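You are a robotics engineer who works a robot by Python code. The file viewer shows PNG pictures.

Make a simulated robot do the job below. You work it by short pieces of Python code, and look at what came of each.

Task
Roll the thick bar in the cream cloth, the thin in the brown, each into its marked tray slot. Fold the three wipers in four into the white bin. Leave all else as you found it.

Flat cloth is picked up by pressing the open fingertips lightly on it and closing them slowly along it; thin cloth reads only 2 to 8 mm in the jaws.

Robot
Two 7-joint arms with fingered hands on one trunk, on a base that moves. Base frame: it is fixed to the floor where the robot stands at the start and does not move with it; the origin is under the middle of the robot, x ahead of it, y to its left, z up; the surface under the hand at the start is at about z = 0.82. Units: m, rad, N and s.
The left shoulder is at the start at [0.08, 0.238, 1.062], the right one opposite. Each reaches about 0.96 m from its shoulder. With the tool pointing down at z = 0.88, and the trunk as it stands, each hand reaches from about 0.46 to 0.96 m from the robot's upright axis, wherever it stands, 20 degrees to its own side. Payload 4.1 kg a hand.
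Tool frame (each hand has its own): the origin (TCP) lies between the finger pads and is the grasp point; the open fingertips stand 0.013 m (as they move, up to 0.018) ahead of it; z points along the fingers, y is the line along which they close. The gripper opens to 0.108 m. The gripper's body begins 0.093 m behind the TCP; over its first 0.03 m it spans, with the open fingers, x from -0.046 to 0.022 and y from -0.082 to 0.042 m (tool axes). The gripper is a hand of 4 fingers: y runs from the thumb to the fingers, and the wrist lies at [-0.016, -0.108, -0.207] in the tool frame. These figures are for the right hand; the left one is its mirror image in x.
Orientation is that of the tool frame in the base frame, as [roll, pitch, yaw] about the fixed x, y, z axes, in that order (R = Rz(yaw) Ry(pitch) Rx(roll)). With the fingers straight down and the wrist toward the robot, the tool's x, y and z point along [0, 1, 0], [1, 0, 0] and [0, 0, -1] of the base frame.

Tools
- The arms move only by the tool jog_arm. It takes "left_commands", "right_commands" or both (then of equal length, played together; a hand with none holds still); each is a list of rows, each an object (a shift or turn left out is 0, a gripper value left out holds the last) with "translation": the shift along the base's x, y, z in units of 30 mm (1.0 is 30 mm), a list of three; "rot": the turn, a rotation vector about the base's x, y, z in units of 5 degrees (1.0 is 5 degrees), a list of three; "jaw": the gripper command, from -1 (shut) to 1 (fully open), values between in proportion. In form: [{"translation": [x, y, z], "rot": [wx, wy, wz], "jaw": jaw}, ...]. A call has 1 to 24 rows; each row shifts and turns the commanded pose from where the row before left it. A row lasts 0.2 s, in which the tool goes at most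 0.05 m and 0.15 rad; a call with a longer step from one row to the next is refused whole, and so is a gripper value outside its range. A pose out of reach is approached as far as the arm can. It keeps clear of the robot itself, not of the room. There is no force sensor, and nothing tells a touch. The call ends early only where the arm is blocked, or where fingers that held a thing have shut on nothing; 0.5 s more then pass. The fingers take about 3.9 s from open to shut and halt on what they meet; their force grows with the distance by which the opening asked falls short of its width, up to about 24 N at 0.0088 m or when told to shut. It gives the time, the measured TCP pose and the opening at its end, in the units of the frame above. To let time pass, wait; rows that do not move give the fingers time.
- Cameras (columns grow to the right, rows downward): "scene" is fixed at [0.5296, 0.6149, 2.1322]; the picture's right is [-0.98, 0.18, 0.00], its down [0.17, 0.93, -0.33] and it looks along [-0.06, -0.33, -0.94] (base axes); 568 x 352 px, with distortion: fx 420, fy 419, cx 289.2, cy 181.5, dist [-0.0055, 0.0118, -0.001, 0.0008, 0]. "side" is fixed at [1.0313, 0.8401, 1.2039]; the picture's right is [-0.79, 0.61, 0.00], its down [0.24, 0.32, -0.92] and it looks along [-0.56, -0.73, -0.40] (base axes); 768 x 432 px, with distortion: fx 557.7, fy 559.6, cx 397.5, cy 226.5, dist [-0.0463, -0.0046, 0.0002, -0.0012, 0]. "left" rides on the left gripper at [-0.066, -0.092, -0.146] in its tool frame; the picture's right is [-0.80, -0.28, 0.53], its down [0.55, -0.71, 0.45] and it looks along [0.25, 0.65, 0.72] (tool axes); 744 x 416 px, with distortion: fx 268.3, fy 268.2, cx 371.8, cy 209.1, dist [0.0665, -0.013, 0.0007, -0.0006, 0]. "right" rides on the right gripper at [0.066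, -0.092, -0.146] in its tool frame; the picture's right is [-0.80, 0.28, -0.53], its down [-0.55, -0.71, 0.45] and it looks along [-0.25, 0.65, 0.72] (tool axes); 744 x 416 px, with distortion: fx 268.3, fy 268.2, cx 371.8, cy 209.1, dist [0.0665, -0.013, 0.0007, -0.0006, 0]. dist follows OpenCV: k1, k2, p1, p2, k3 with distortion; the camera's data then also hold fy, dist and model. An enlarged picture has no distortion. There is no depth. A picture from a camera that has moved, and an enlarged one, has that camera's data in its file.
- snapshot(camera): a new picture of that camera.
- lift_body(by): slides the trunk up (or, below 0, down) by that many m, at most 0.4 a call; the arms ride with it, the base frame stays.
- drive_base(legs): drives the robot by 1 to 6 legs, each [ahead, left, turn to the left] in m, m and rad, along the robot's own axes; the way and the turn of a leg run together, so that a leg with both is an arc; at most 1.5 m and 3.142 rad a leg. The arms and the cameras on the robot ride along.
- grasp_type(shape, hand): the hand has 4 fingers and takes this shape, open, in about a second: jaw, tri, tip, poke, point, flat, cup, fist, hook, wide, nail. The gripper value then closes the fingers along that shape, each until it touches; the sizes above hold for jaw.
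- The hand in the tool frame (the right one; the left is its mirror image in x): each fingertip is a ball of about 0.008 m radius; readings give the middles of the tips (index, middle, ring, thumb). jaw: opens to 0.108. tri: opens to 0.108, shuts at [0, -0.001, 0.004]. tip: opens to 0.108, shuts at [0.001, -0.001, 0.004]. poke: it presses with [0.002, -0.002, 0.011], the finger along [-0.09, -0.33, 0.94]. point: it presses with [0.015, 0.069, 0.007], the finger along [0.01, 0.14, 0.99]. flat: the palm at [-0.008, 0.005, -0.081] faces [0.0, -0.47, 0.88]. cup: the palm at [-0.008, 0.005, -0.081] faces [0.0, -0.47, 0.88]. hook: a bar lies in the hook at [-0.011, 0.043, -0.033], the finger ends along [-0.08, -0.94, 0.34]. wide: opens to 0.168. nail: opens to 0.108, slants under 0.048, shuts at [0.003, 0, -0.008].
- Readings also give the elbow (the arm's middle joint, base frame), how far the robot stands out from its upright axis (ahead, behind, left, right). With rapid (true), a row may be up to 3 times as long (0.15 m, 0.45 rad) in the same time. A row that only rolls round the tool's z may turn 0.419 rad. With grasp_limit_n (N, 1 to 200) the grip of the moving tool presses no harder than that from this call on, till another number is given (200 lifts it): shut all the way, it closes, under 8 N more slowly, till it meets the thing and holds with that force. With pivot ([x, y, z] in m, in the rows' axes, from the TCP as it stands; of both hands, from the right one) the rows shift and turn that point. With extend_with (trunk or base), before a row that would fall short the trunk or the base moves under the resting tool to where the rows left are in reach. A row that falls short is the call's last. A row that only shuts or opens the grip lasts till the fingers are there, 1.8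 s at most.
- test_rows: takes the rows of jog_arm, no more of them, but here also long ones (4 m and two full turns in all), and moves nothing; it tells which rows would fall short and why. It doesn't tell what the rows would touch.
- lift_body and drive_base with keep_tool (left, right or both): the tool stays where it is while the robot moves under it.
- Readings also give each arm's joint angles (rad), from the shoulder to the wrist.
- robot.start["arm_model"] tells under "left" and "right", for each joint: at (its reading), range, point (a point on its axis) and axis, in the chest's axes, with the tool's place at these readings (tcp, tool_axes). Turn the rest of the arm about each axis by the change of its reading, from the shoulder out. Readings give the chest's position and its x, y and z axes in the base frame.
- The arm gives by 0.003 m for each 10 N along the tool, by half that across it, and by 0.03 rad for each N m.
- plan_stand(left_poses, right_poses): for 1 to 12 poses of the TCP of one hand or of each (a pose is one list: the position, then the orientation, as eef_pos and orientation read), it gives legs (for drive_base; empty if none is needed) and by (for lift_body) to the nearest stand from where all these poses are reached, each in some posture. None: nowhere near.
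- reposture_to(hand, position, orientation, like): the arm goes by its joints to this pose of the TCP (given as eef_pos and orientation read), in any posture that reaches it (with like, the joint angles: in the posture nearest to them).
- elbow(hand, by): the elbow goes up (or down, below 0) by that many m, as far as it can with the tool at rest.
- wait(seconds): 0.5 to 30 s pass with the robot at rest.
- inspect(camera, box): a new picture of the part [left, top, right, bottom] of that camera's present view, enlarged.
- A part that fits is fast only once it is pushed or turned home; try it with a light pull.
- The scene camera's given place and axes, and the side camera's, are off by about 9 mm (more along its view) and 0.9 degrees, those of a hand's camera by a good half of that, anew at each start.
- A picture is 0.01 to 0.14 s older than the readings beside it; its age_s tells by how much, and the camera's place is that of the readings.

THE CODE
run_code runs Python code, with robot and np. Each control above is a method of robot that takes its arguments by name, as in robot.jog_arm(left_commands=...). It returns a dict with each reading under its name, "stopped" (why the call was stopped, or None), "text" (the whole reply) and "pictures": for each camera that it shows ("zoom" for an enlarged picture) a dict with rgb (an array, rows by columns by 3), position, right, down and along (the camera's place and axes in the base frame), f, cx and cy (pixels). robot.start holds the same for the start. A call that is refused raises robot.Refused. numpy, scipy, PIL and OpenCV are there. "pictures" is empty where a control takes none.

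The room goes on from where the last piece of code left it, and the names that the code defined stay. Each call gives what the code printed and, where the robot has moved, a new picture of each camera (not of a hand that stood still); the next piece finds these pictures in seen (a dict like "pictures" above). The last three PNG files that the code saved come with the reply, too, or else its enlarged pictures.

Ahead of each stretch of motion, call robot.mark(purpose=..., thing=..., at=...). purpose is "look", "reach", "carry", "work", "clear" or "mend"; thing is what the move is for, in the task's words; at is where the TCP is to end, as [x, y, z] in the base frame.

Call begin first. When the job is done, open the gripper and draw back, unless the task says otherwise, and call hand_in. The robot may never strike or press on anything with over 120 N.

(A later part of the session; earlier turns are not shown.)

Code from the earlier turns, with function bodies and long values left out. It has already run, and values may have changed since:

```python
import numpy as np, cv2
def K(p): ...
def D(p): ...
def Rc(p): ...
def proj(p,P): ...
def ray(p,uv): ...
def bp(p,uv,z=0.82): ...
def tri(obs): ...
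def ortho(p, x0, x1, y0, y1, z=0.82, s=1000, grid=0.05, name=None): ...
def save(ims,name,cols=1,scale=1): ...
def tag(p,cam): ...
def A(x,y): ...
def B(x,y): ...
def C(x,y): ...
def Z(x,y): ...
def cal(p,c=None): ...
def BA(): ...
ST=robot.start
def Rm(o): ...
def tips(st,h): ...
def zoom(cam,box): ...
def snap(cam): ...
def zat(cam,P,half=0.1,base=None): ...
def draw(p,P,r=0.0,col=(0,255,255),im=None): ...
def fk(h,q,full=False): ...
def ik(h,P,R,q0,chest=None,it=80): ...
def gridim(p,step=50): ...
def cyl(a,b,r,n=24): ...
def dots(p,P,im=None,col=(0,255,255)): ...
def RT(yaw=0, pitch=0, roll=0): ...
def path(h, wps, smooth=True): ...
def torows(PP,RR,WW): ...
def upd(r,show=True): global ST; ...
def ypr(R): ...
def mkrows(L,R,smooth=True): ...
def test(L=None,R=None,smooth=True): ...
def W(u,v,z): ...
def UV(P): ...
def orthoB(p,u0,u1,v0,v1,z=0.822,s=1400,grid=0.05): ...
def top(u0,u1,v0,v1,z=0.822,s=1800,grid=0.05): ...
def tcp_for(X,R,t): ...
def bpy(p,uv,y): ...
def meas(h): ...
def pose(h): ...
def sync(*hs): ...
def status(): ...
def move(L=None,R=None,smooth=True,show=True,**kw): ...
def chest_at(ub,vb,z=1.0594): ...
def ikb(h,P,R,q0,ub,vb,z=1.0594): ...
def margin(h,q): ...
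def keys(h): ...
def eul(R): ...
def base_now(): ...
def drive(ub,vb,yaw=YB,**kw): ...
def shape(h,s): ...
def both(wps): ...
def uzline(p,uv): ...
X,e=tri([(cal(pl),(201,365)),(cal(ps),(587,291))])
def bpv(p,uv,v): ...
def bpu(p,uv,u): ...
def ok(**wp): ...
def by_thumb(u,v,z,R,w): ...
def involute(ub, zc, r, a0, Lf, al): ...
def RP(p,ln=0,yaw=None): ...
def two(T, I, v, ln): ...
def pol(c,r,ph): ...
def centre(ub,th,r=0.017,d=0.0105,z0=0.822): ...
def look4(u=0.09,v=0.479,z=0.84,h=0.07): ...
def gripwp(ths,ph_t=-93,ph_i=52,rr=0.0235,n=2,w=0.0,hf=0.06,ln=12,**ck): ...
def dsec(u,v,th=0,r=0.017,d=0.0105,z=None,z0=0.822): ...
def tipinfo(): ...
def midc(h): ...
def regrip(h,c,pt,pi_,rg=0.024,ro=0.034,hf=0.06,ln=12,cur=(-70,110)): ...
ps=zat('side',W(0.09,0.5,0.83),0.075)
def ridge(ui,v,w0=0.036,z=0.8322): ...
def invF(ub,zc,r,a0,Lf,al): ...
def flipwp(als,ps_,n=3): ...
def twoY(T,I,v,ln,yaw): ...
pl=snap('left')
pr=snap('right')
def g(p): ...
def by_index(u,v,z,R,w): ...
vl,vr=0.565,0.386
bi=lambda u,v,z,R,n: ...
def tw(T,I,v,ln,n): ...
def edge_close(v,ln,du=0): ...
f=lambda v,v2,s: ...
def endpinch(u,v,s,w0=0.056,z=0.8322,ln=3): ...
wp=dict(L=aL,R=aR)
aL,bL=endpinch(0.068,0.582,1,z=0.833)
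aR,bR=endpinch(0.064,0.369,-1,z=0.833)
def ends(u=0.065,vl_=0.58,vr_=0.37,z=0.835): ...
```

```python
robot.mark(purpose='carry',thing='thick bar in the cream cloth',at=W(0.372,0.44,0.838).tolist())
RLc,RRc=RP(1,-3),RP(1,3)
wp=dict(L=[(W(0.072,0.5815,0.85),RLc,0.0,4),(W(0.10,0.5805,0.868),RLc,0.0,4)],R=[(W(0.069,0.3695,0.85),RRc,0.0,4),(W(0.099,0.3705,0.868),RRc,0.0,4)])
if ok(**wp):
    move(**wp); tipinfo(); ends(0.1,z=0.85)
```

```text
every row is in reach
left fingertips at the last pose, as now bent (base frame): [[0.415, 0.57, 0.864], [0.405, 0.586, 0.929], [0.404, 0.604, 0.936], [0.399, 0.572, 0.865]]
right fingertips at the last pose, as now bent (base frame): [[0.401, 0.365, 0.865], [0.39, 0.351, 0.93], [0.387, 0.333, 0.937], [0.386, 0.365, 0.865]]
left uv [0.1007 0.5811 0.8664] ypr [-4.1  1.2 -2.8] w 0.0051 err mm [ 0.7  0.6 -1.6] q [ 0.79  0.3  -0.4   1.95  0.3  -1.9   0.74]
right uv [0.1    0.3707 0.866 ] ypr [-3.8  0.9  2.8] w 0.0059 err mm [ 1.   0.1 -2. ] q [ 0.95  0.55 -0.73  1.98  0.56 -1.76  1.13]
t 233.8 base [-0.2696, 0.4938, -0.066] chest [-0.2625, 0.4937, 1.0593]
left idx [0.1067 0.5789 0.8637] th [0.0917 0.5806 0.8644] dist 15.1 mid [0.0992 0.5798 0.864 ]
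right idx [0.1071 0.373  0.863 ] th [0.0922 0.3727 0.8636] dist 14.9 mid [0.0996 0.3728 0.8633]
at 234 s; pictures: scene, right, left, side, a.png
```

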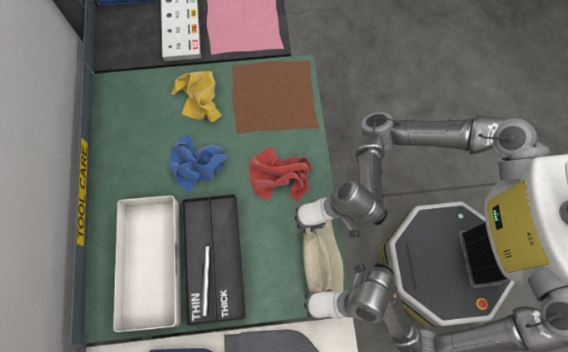

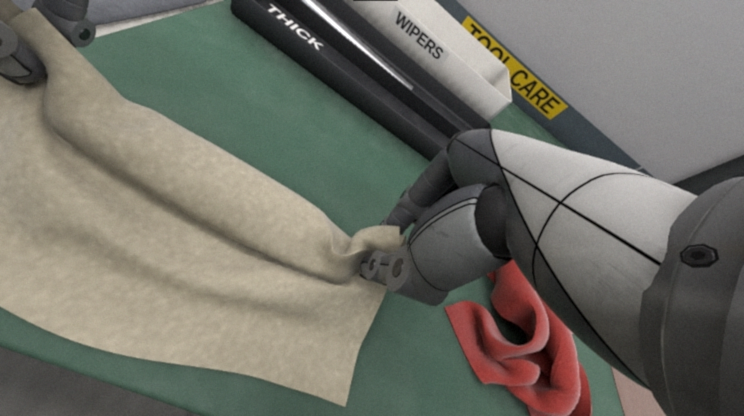

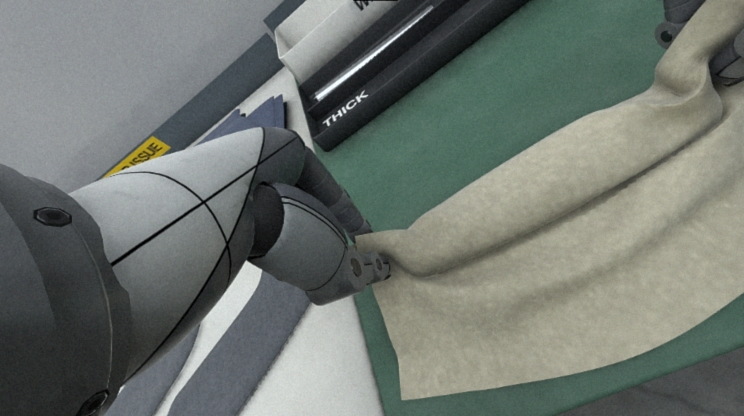

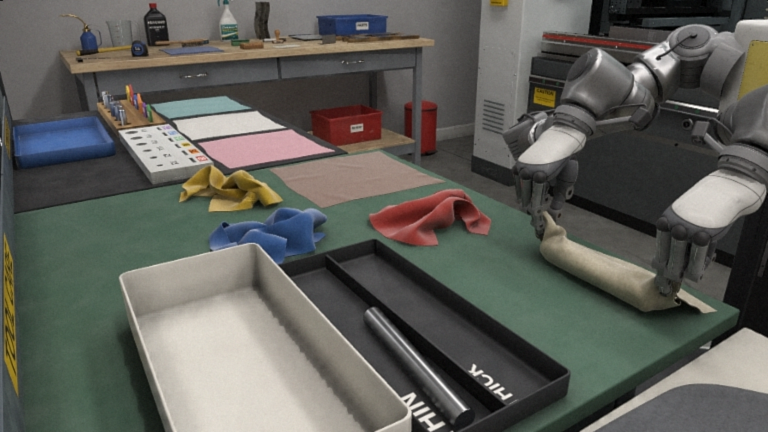

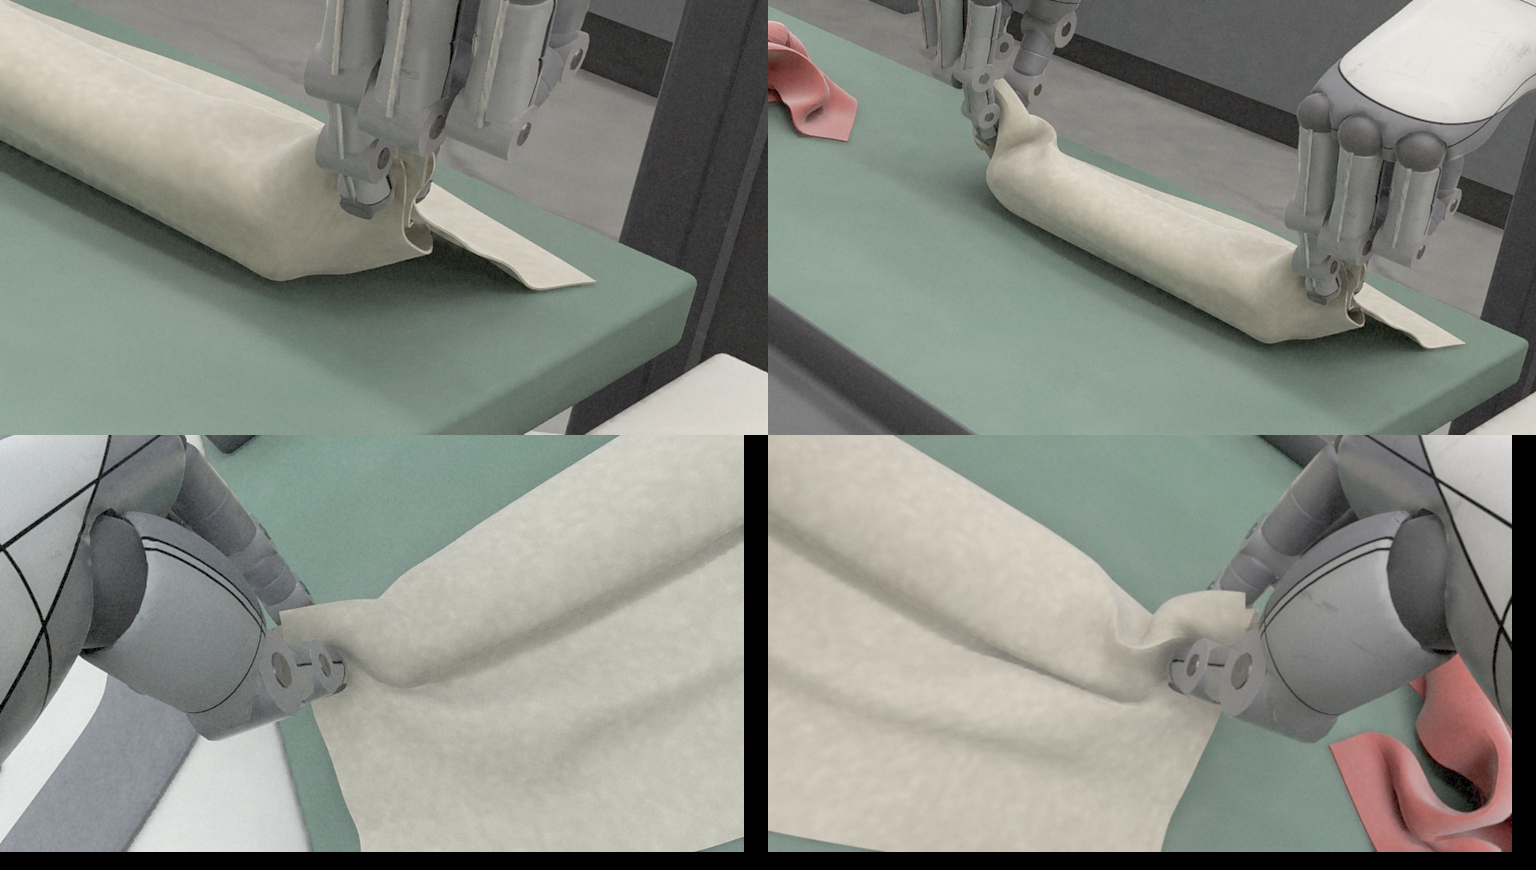

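```python
drive(-0.44,0.44)
status()
pL,pR=UV(pose('left')[0]),UV(pose('right')[0]); vc=(pL[1]+pR[1])/2; hf=(pL[1]-pR[1])/2; print(vc,hf)
def sling(pts,hf=hf): return dict(L=[(W(u,v+hf,z),RP(p,-3),0.0,n) for u,v,z,p,n in pts],R=[(W(u,v-hf,z),RP(p,3),0.0,n) for u,v,z,p,n in pts])
wp=sling([(0.265,0.456,0.90,2,4),(0.335,0.452,0.937,5,5),(0.432,0.45,0.938,8,6)])
if ok(**wp):
    move(**wp); tipinfo()
    save([g(zat('side',W(0.42,0.47,0.88),0.16)),top(0.28,0.55,0.26,0.66),g(zat('left',W(0.42,0.5,0.87),0.12)),g(zat('right',W(0.42,0.42,0.87),0.12))],'a.png',2)
```

```text
base uv [-0.4373  0.4404  0.    ] -3.666929888837269
left uv [0.2312 0.5648 0.8667] ypr [-4.2  1.2 -2.8] w 0.0048 err mm [0. 0. 0.] q [ 0.79  0.3  -0.4   1.95  0.31 -1.9   0.74]
right uv [0.2304 0.3537 0.8662] ypr [-3.8  0.9  2.8] w 0.0024 err mm [0. 0. 0.] q [ 0.95  0.55 -0.73  1.98  0.56 -1.76  1.13]
t 235.9 base [-0.1369, 0.4686, -0.064] chest [-0.1333, 0.4692, 1.0593]
0.45925 0.10554999999999998
every row is in reach
left fingertips at the last pose, as now bent (base frame): [[0.744, 0.522, 0.936], [0.727, 0.538, 0.999], [0.725, 0.556, 1.006], [0.729, 0.524, 0.935]]
right fingertips at the last pose, as now bent (base frame): [[0.731, 0.317, 0.936], [0.712, 0.303, 1.0], [0.708, 0.285, 1.007], [0.716, 0.317, 0.935]]
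STOPPED stopped in row 5 (left hand): the arm was blocked; the commanded pose is now the measured one
['stopped in row 5 (left hand): the arm was blocked; the commanded pose is now the measured one']
left uv [0.2553 0.5621 0.8928] ypr [-4.   1.6 -2.6] w 0.0048 err mm [0. 0. 0.] q [ 0.87  0.3  -0.38  1.86  0.33 -1.89  0.72]
right uv [0.2537 0.3517 0.8914] ypr [-3.7  1.7  3. ] w 0.0022 err mm [0. 0. 0.] q [ 1.    0.55 -0.7   1.9   0.59 -1.74  1.08]
t 237.3 base [-0.1369, 0.4687, -0.064] chest [-0.1371, 0.4687, 1.0601]
left idx [0.2613 0.5599 0.8902] th [0.2464 0.5615 0.8908] dist 15.0 mid [0.2538 0.5607 0.8905]
right idx [0.2613 0.3535 0.8883] th [0.2466 0.3525 0.8881] dist 14.7 mid [0.254  0.353  0.8882]
at 238 s; pictures: scene, right, left, side, a.png
```

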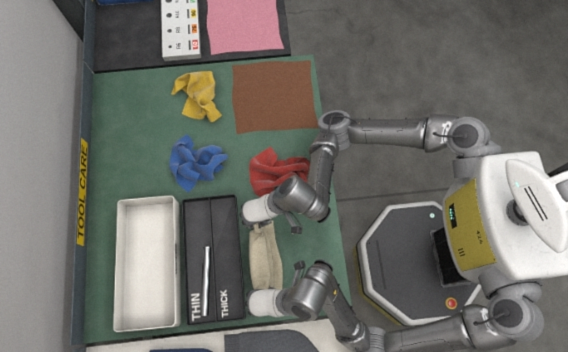

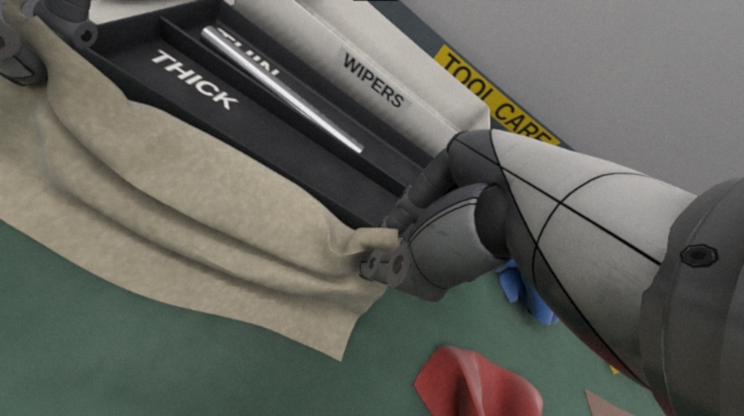

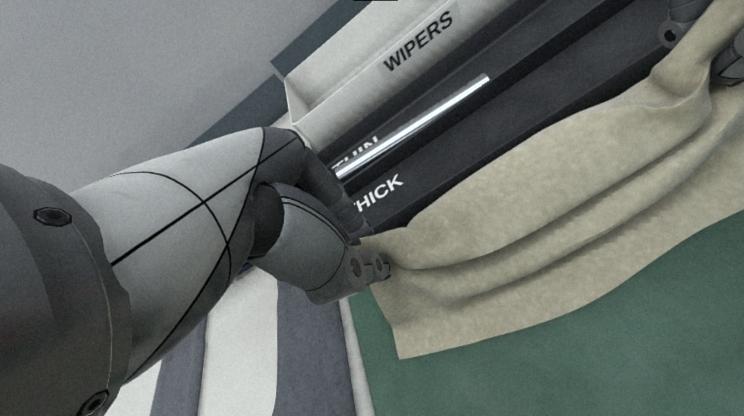

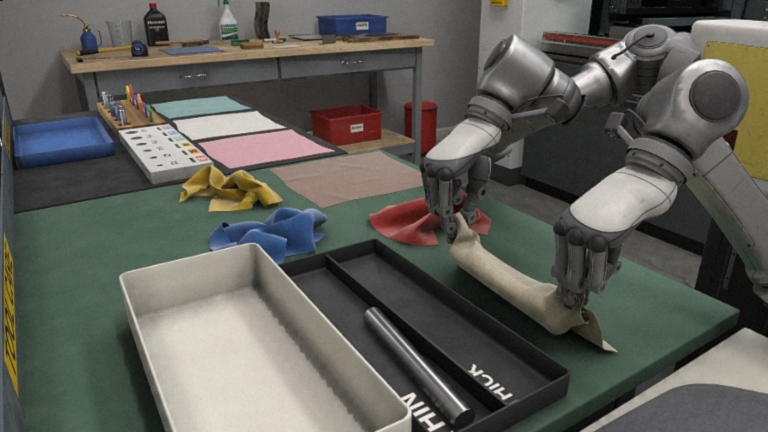

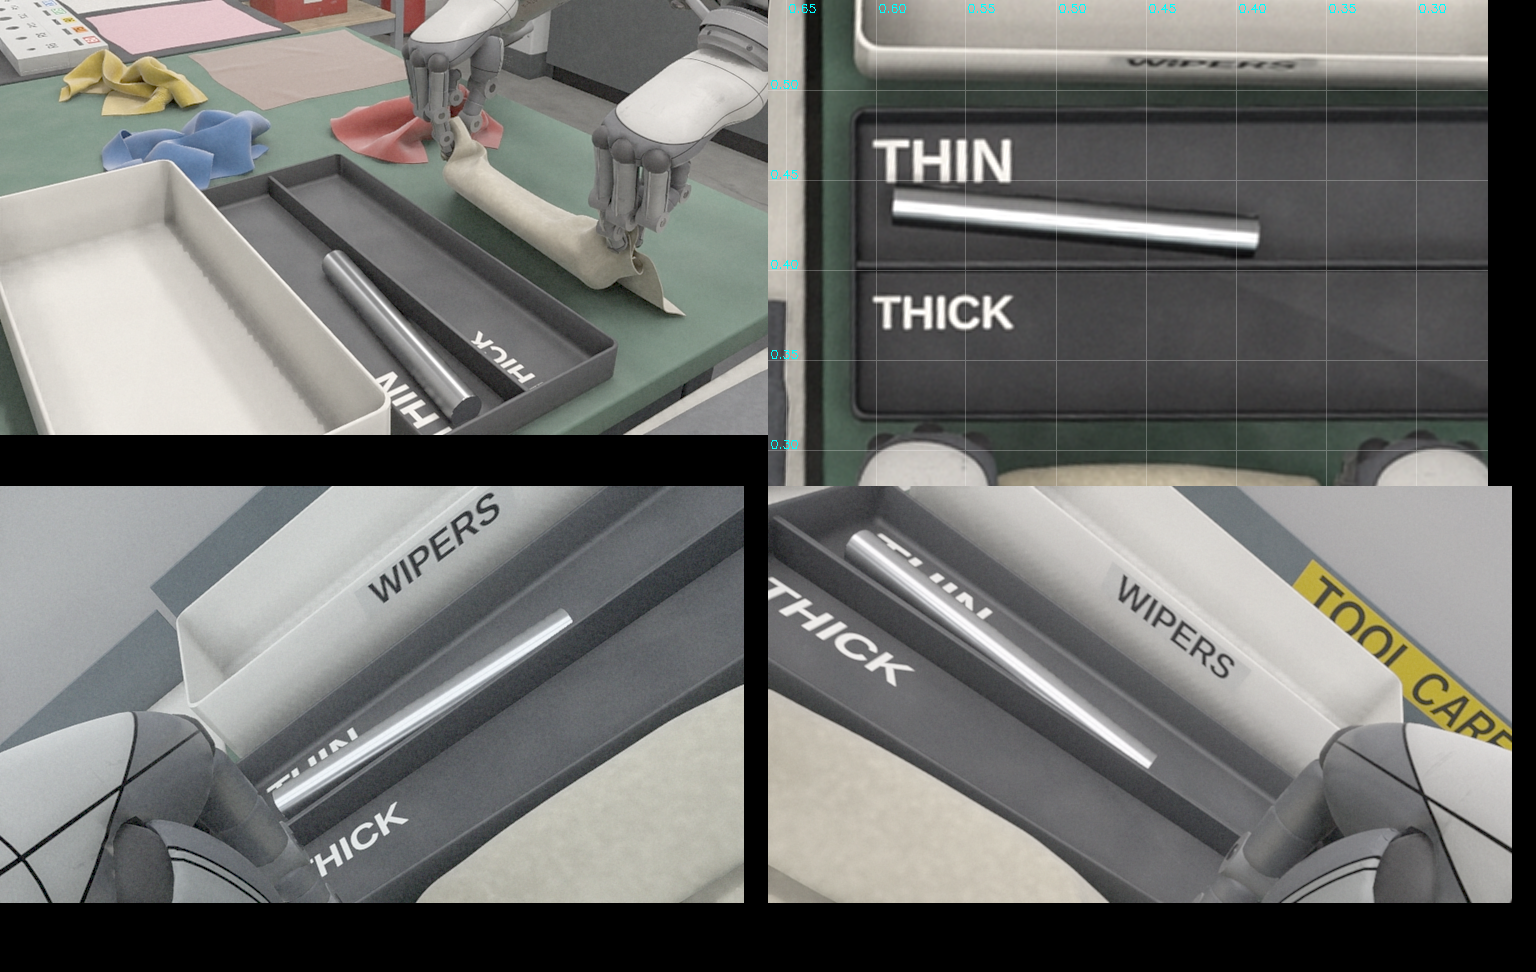

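```python
print([k for k in ST.keys()])
for h in('left','right'): print(h,UV(np.array(ST[h+'_elbow'])))
save([zoom('scene',[250,230,450,352]),zoom('side',[500,150,768,432])],'a.png',2)
```

```text
['stopped', 'text', 'time', 'left_eef_pos', 'left_orientation', 'left_gripper_width', 'left_shape', 'left_fingertips', 'left_joint angles', 'left_elbow', 'right_eef_pos', 'right_orientation', 'right_gripper_width', 'right_shape', 'right_fingertips', 'right_joint angles', 'right_elbow', 'trunk travel left (down, up)', 'robot x, y, heading', 'stands out', 'chest position', 'chest axes', 'pictures', 'arm_model', "left joints allow a turn about the tool's z of", 'left hand out of reach, approached as far as the arm can', 'stopped in row 6 (left hand)', "right joints allow a turn about the tool's z of", 'stopped in row 1 (right hand)', 'stopped in row 5 (left hand)']
left [-0.0422  0.7348  0.849 ]
right [-0.0204  0.0808  0.917 ]
at 238 s; pictures: a.png
```

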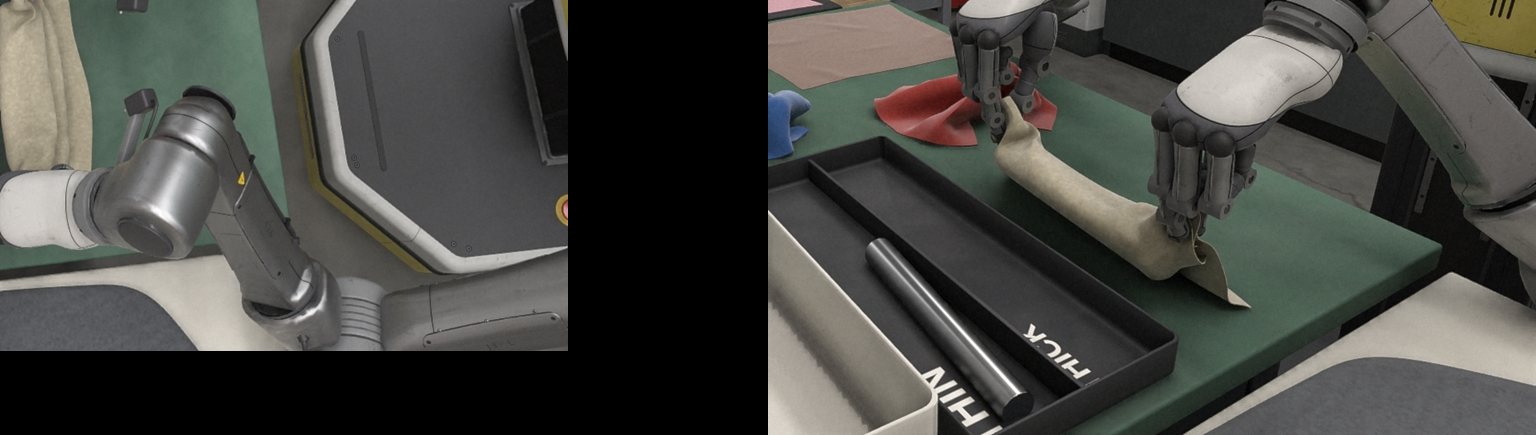

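```python
robot.mark(purpose='mend',thing='thick bar in the cream cloth',at=pose('left')[0].tolist())
r=robot.elbow(hand='left',by=0.09); upd(r,False); sync(); print(r['stopped'])
status()
def elbows():
    for h in('left','right'): print(h,'elbow',UV(np.array(ST[h+'_elbow'])))
elbows(); tipinfo()
robot.mark(purpose='carry',thing='thick bar in the cream cloth',at=W(0.372,0.45,0.838).tolist())
wp=sling([(0.275,0.455,0.912,2,3),(0.335,0.452,0.94,5,4),(0.432,0.45,0.94,8,6)])
if ST['left_elbow'][2]>0.90 and ok(**wp):
    move(**wp); tipinfo(); elbows()
    save([g(zat('side',W(0.42,0.47,0.88),0.16)),top(0.28,0.55,0.26,0.66),g(zat('left',W(0.42,0.5,0.87),0.12)),g(zat('right',W(0.42,0.42,0.87),0.12))],'a.png',2)
```

```text
STOPPED stopped (left hand): the arm was blocked; the commanded pose is now the measured one
stopped (left hand): the arm was blocked; the commanded pose is now the measured one
left uv [0.2546 0.5591 0.8885] ypr [-3.9  1.5 -2.5] w 0.0048 err mm [0. 0. 0.] q [ 0.86  0.31 -0.4   1.86  0.34 -1.88  0.74]
right uv [0.2541 0.3519 0.8894] ypr [-3.7  1.6  3. ] w 0.0022 err mm [0. 0. 0.] q [ 1.    0.55 -0.71  1.9   0.59 -1.74  1.08]
t 238.7 base [-0.137, 0.4686, -0.064] chest [-0.1367, 0.4681, 1.0596]
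left elbow [-0.0433  0.7368  0.848 ]
right elbow [-0.0215  0.0817  0.916 ]
left idx [0.2606 0.5568 0.8859] th [0.2457 0.5585 0.8865] dist 15.0 mid [0.2532 0.5576 0.8862]
right idx [0.2617 0.3536 0.8863] th [0.247  0.3526 0.8861] dist 14.7 mid [0.2543 0.3531 0.8862]
at 239 s; pictures: scene, left, side
```

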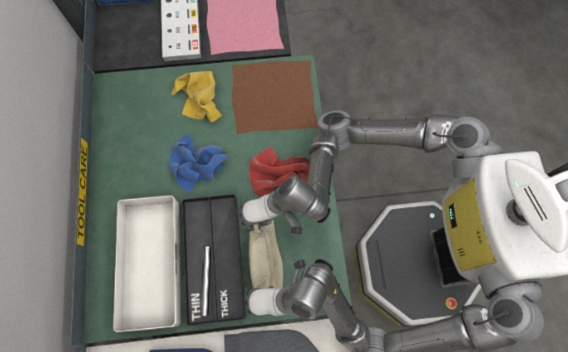

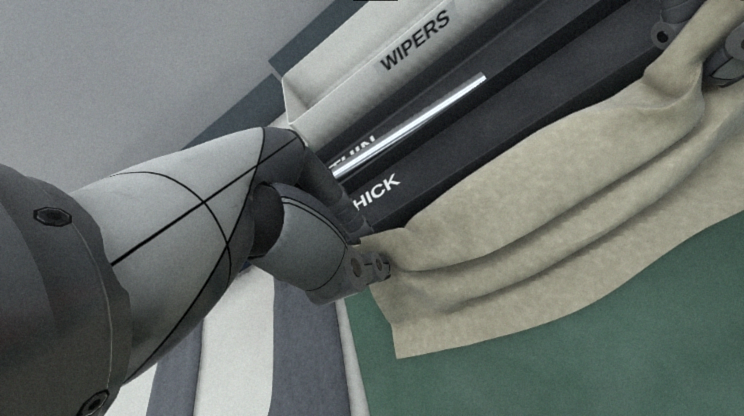

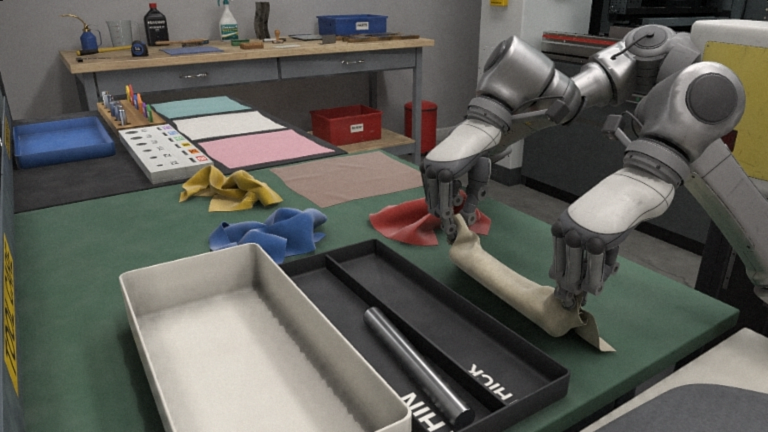

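```python
robot.mark(purpose='mend',thing='thick bar in the cream cloth',at=W(0.254,0.455,0.945).tolist())
r=robot.lift_body(by=0.058); upd(r,False); sync(); print(r['stopped'])
status(); elbows(); tipinfo()
```

```text
None
left uv [0.2561 0.5609 0.9442] ypr [-3.9  1.5 -2.6] w 0.0048 err mm [0. 0. 0.] q [ 0.86  0.31 -0.4   1.87  0.34 -1.88  0.74]
right uv [0.2557 0.353  0.9463] ypr [-3.7  1.5  3. ] w 0.0022 err mm [0. 0. 0.] q [ 1.    0.55 -0.71  1.91  0.59 -1.74  1.09]
t 240.5 base [-0.137, 0.4686, -0.064] chest [-0.1319, 0.4691, 1.1174]
left elbow [-0.0434  0.7387  0.906 ]
right elbow [-0.0214  0.0807  0.975 ]
left idx [0.2621 0.5586 0.9416] th [0.2472 0.5603 0.9422] dist 15.0 mid [0.2546 0.5594 0.9419]
right idx [0.2633 0.3547 0.9432] th [0.2486 0.3537 0.943 ] dist 14.7 mid [0.256  0.3542 0.9431]
at 241 s; pictures: scene, right, left, side
```

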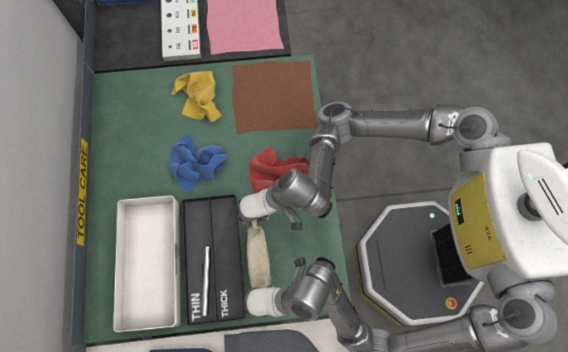

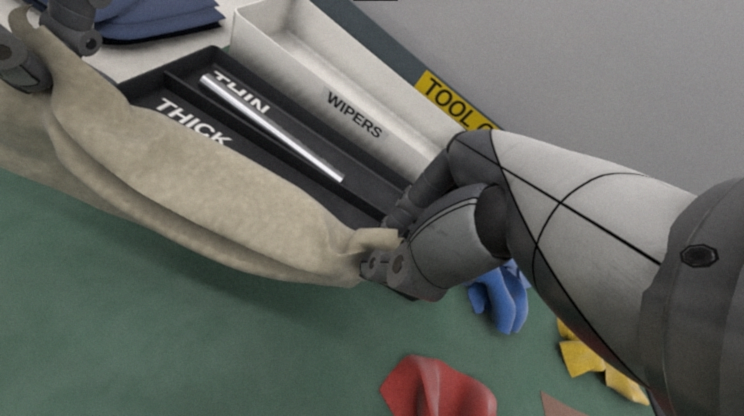

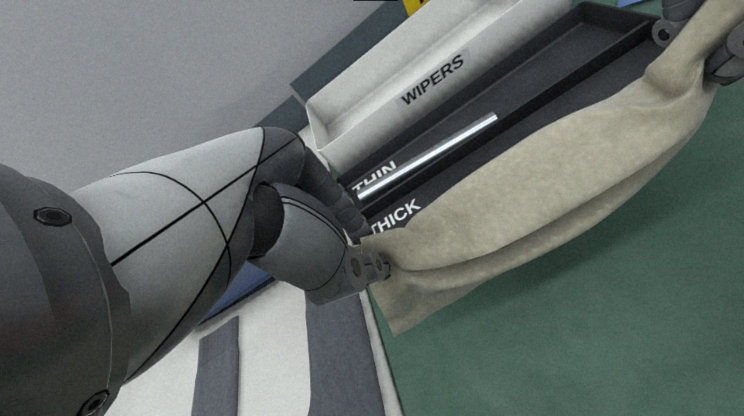

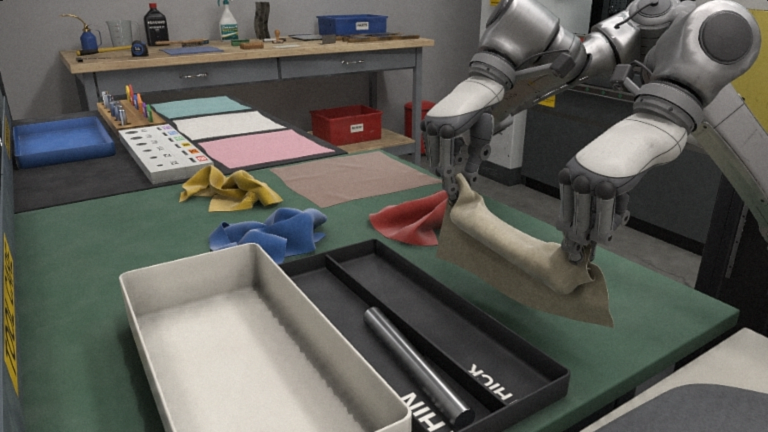

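```python
r=robot.elbow(hand='left',by=0.055); upd(r,False); sync(); print(r['stopped']); elbows()
robot.mark(purpose='carry',thing='thick bar in the cream cloth',at=W(0.372,0.45,0.838).tolist())
hf=0.1045
def sling(pts,hf=hf): return dict(L=[(W(u,v+hf,z),RP(p,-3),0.0,n) for u,v,z,p,n in pts],R=[(W(u,v-hf,z),RP(p,3),0.0,n) for u,v,z,p,n in pts])
wp=sling([(0.335,0.453,0.947,4,4),(0.428,0.45,0.942,7,6)])
if not r['stopped'] and ok(**wp):
    move(**wp); tipinfo(); elbows()
    save([g(zat('side',W(0.42,0.47,0.88),0.16)),top(0.28,0.55,0.26,0.66),g(zat('left',W(0.42,0.5,0.87),0.12)),g(zat('right',W(0.42,0.42,0.87),0.12))],'a.png',2)
```

```text
None
left elbow [-0.0325  0.8146  0.963 ]
right elbow [-0.0204  0.0808  0.974 ]
every row is in reach
left fingertips at the last pose, as now bent (base frame): [[0.739, 0.521, 0.941], [0.723, 0.537, 1.005], [0.721, 0.555, 1.012], [0.724, 0.523, 0.94]]
right fingertips at the last pose, as now bent (base frame): [[0.727, 0.317, 0.941], [0.709, 0.303, 1.005], [0.704, 0.285, 1.012], [0.713, 0.317, 0.94]]
left uv [0.4278 0.5543 0.941 ] ypr [-4.3  6.5 -3.2] w 0.0046 err mm [-0.2 -0.2 -1. ] q [ 1.17  0.43 -0.69  1.22  0.56 -1.31  0.79]
right uv [0.4281 0.345  0.9415] ypr [-3.4  7.   2.9] w 0.0022 err mm [ 0.1 -0.5 -0.5] q [ 1.2   0.43 -0.75  1.22  0.56 -1.29  0.84]
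t 244.9 base [-0.137, 0.4686, -0.064] chest [-0.1305, 0.4691, 1.1169]
left idx [0.434  0.552  0.9389] th [0.4191 0.5537 0.9382] dist 15.0 mid [0.4266 0.5529 0.9386]
right idx [0.436  0.3468 0.9391] th [0.4213 0.3457 0.9376] dist 14.8 mid [0.4286 0.3462 0.9384]
left elbow [0.0124 0.7425 1.018 ]
right elbow [0.0153 0.1453 1.025 ]
at 245 s; pictures: scene, right, left, side, a.png
```

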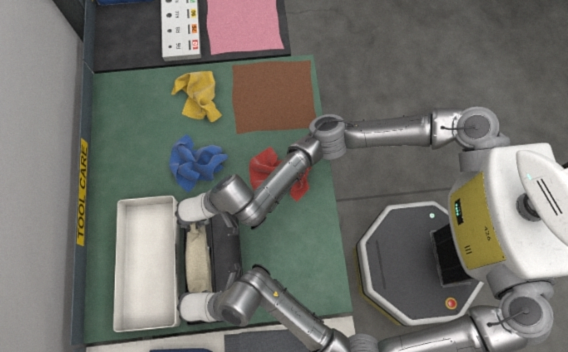

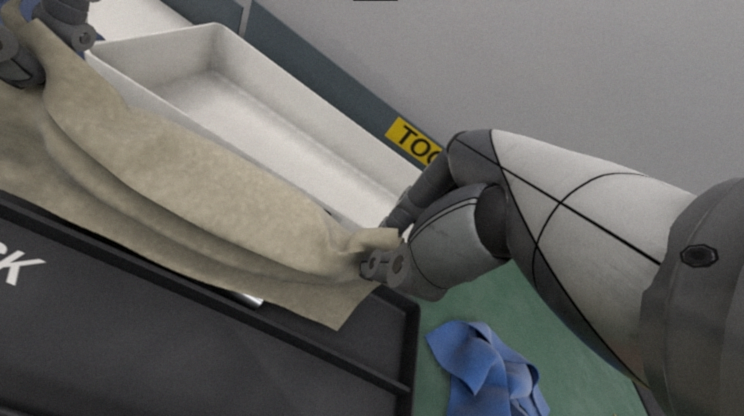

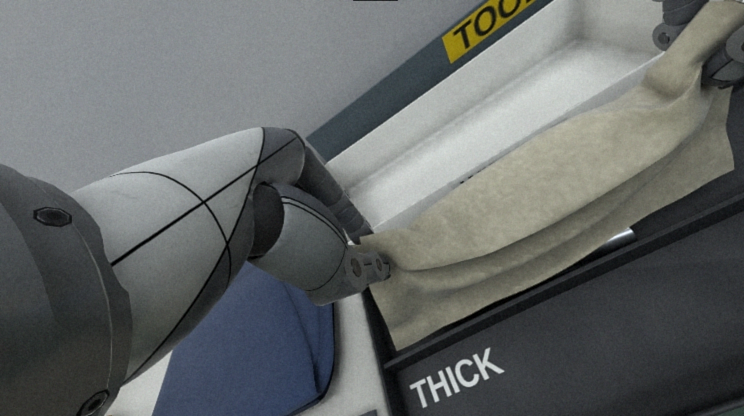

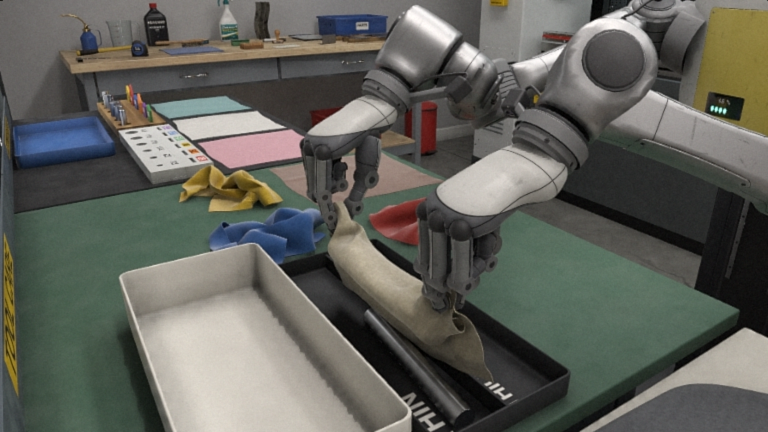

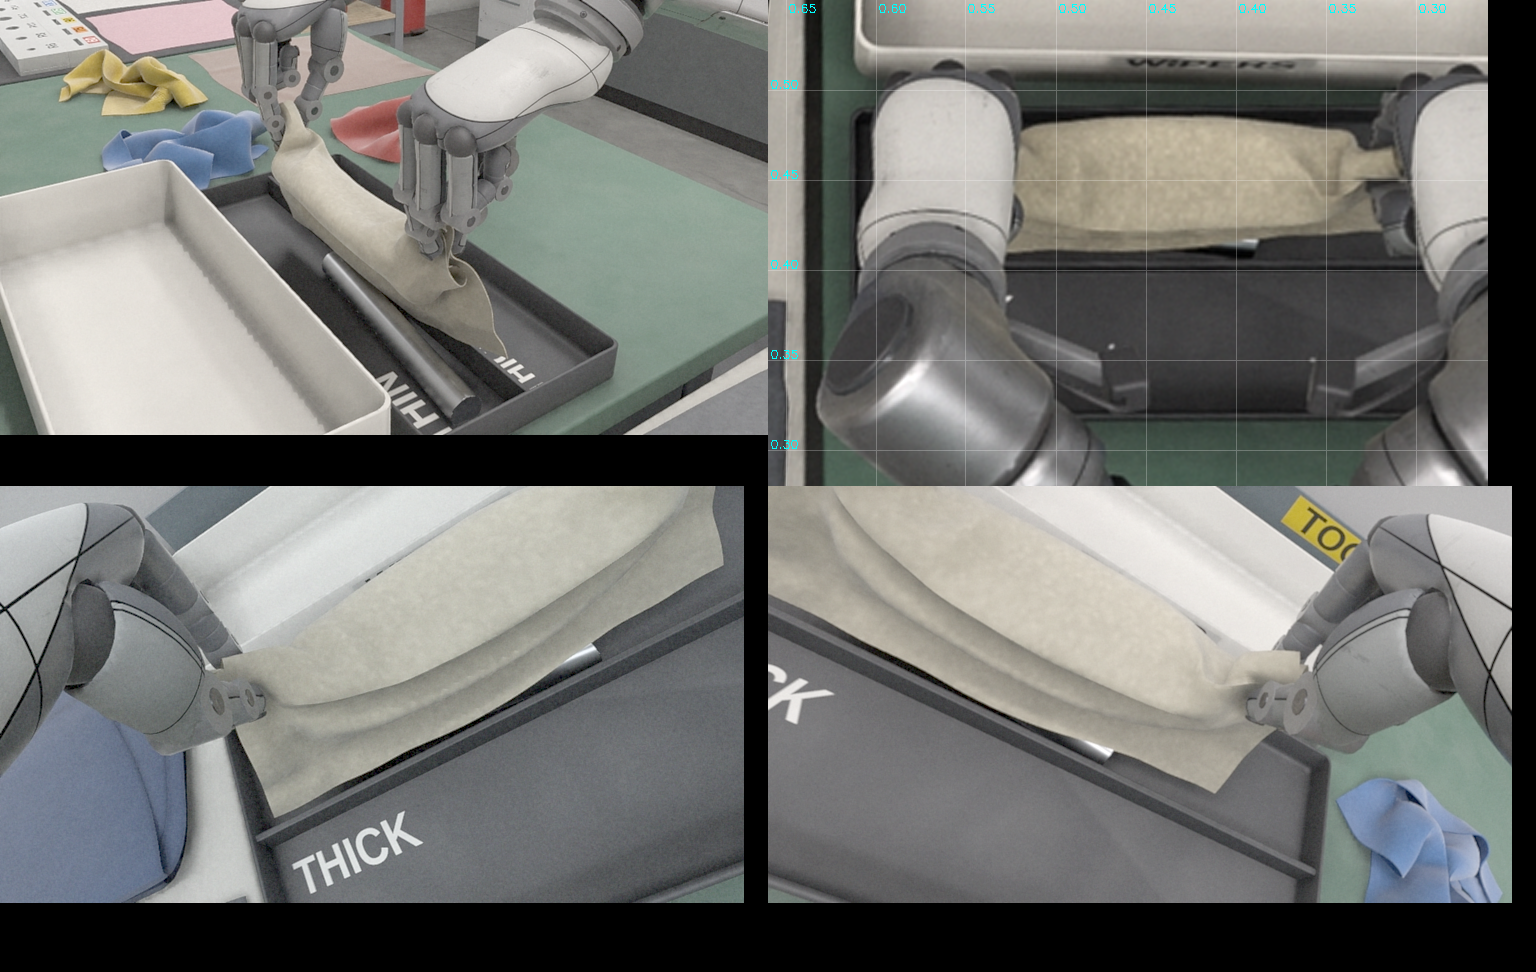

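```python
pl,pr,ps=cal(seen['left']),cal(seen['right']),cal(seen['side'])
X,e=tri([(pl,(397,350)),(ps,(492,381))]); print(UV(X),e)
X,e=tri([(pr,(337,330)),(pl,(733,172))]); print(UV(X),e)
```

```text
Traceback (most recent call last):
  File "code80", line 1, in <module>
    pl,pr,ps=cal(seen['left']),cal(seen['right']),cal(seen['side'])
             ~~~^^^^^^^^^^^^^^
  File "code4", line 41, in cal
    c=CAL[p['cam']] if c is None else c
          ~^^^^^^^
KeyError: 'cam'
at 245 s; pictures: none, as the robot has not moved
```

```python
pl,pr,ps=cal(snap('left')),cal(snap('right')),cal(snap('side'))
X,e=tri([(pl,(397,350)),(ps,(492,381))]); print(UV(X),e)
X,e=tri([(pr,(337,330)),(pl,(733,172))]); print(UV(X),e)
```

```text
[0.4002 0.5875 0.8594] [0.00036871625246487523, 0.00036871625246487165]
[0.4207 0.3181 0.835 ] [5.687793044387928e-05, 5.687793044381992e-05]
at 245 s; pictures: none, as the robot has not moved
```

```python
wp=sling([(0.440,0.449,0.937,8,2),(0.437,0.448,0.921,7,3),(0.408,0.447,0.901,4,4),(0.373,0.446,0.888,0,4),(0.368,0.446,0.866,-1,4)])
def slotlook(u=0.37,vc=0.446):
    save([g(zat('side',W(u,vc+0.03,0.845),0.12)),top(0.28,0.52,0.26,0.66),g(zat('left',W(u,vc+0.04,0.84),0.10)),g(zat('right',W(u,vc-0.04,0.84),0.10))],'a.png',2)
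if ok(**wp):
    move(**wp); tipinfo(); elbows(); slotlook()
```

```text
every row is in reach
left fingertips at the last pose, as now bent (base frame): [[0.678, 0.521, 0.864], [0.672, 0.536, 0.93], [0.671, 0.554, 0.937], [0.663, 0.523, 0.866]]
right fingertips at the last pose, as now bent (base frame): [[0.666, 0.317, 0.864], [0.657, 0.303, 0.93], [0.654, 0.285, 0.937], [0.652, 0.317, 0.865]]
left uv [0.3671 0.5503 0.8677] ypr [-3.7 -1.3 -3.1] w 0.0048 err mm [-0.9 -0.1  1.7] q [ 1.04  0.44 -0.71  1.38  0.57 -1.41  0.85]
right uv [0.3673 0.3413 0.8682] ypr [-3.9 -1.1  3.3] w 0.002 err mm [-0.7 -0.2  2.2] q [ 1.05  0.45 -0.75  1.38  0.59 -1.4   0.89]
t 249.1 base [-0.137, 0.4686, -0.064] chest [-0.1328, 0.4694, 1.118]
left idx [0.3729 0.5481 0.8648] th [0.358  0.5497 0.8661] dist 15.0 mid [0.3654 0.5489 0.8654]
right idx [0.3753 0.3438 0.8645] th [0.3601 0.3421 0.8653] dist 15.3 mid [0.3677 0.3429 0.8649]
left elbow [-0.0098  0.76    0.972 ]
right elbow [-0.0072  0.1218  0.978 ]
at 249 s; pictures: scene, right, left, side, a.png
```

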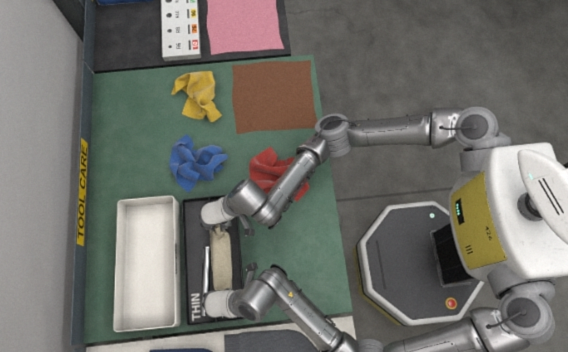

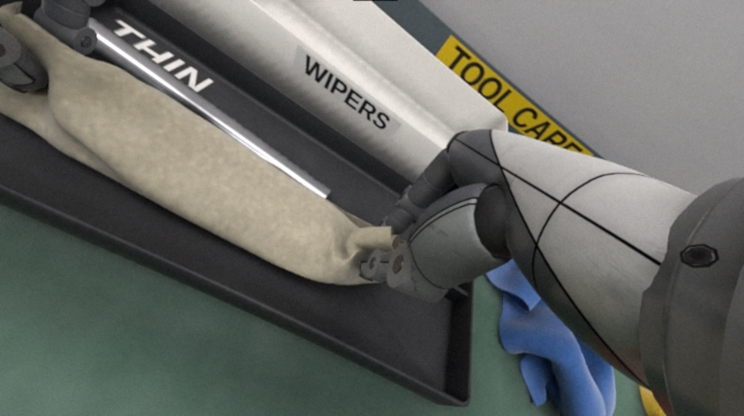

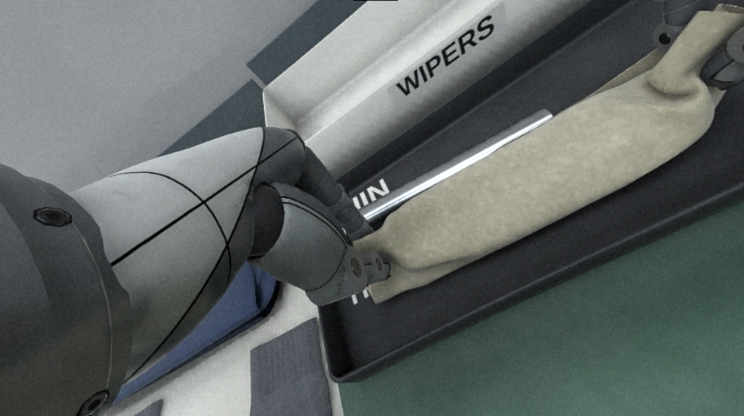

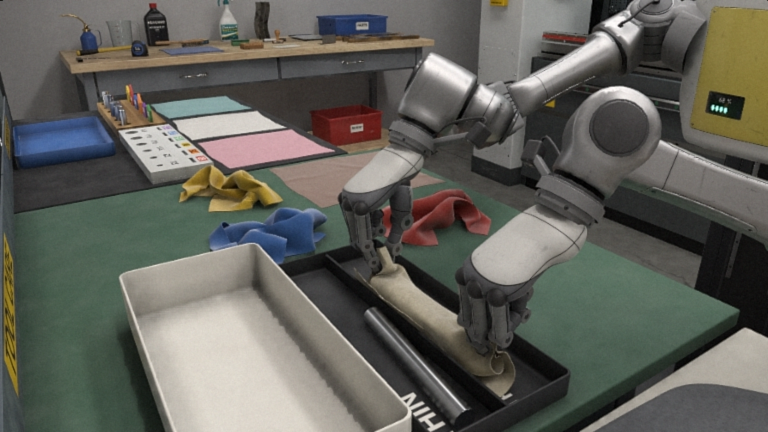

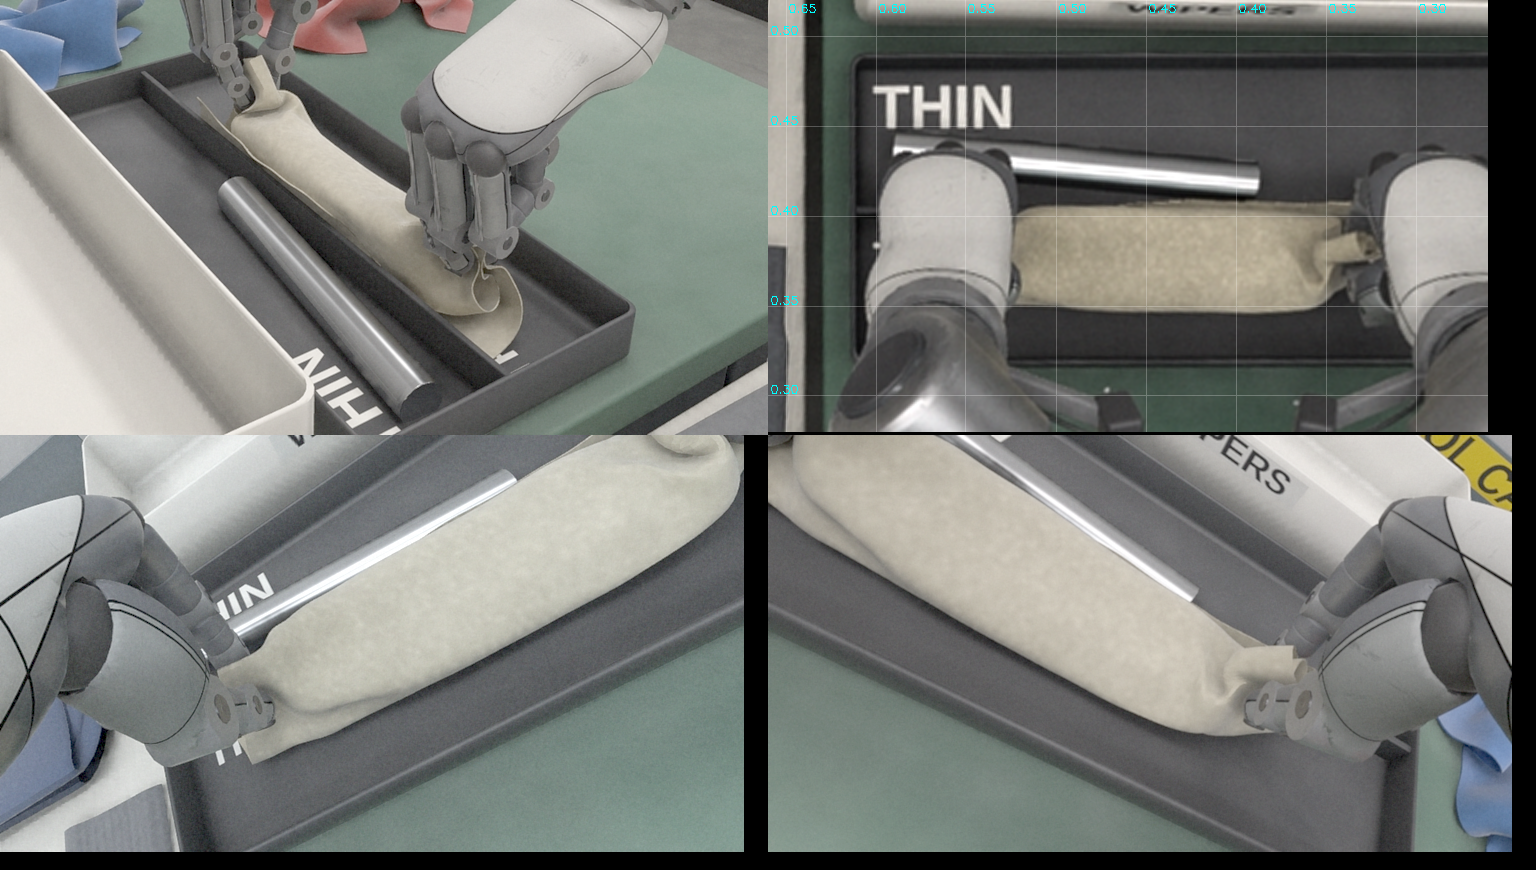

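```python
wp=sling([(0.370,0.446,0.846,-2,4)],hf=0.107)
if ok(**wp):
    move(show=False,**wp)
    robot.mark(purpose='clear',thing='thick bar in the cream cloth',at=W(0.37,0.446,0.92).tolist())
    f=lambda v,s:[(W(0.368,v,0.846),RP(-2,-3*s),0.026,4),(W(0.368,v+0.004*s,0.875),RP(0,-3*s),0.034,4),(W(0.372,v+0.004*s,0.92),RP(2,-3*s),0.04,3)]
    wp=dict(L=f(0.553,1),R=f(0.339,-1))
    if ok(**wp): move(**wp); elbows(); slotlook()
```

```text
every row is in reach
left fingertips at the last pose, as now bent (base frame): [[0.68, 0.523, 0.844], [0.675, 0.538, 0.91], [0.674, 0.557, 0.917], [0.665, 0.525, 0.846]]
right fingertips at the last pose, as now bent (base frame): [[0.669, 0.314, 0.844], [0.66, 0.3, 0.91], [0.657, 0.282, 0.917], [0.654, 0.314, 0.845]]
every row is in reach
left fingertips at the last pose, as now bent (base frame): [[0.683, 0.527, 0.919], [0.673, 0.542, 0.984], [0.672, 0.561, 0.991], [0.668, 0.529, 0.919]]
right fingertips at the last pose, as now bent (base frame): [[0.67, 0.31, 0.918], [0.658, 0.296, 0.984], [0.654, 0.278, 0.991], [0.655, 0.31, 0.918]]
left uv [0.3704 0.5561 0.9216] ypr [-3.8  1.8 -3.1] w 0.0385 err mm [-1.7 -0.8  1.6] q [ 1.08  0.48 -0.68  1.44  0.58 -1.46  0.86]
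right uv [0.3711 0.3335 0.9213] ypr [-3.7  1.9  2.9] w 0.0418 err mm [-0.9 -1.4  1.3] q [ 1.1   0.49 -0.73  1.44  0.6  -1.44  0.89]
t 255.2 base [-0.137, 0.4686, -0.064] chest [-0.133, 0.4693, 1.1168]
left elbow [-0.0023  0.7686  0.993 ]
right elbow [5.000e-04 1.123e-01 1.000e+00]
at 255 s; pictures: scene, right, left, side, a.png
```

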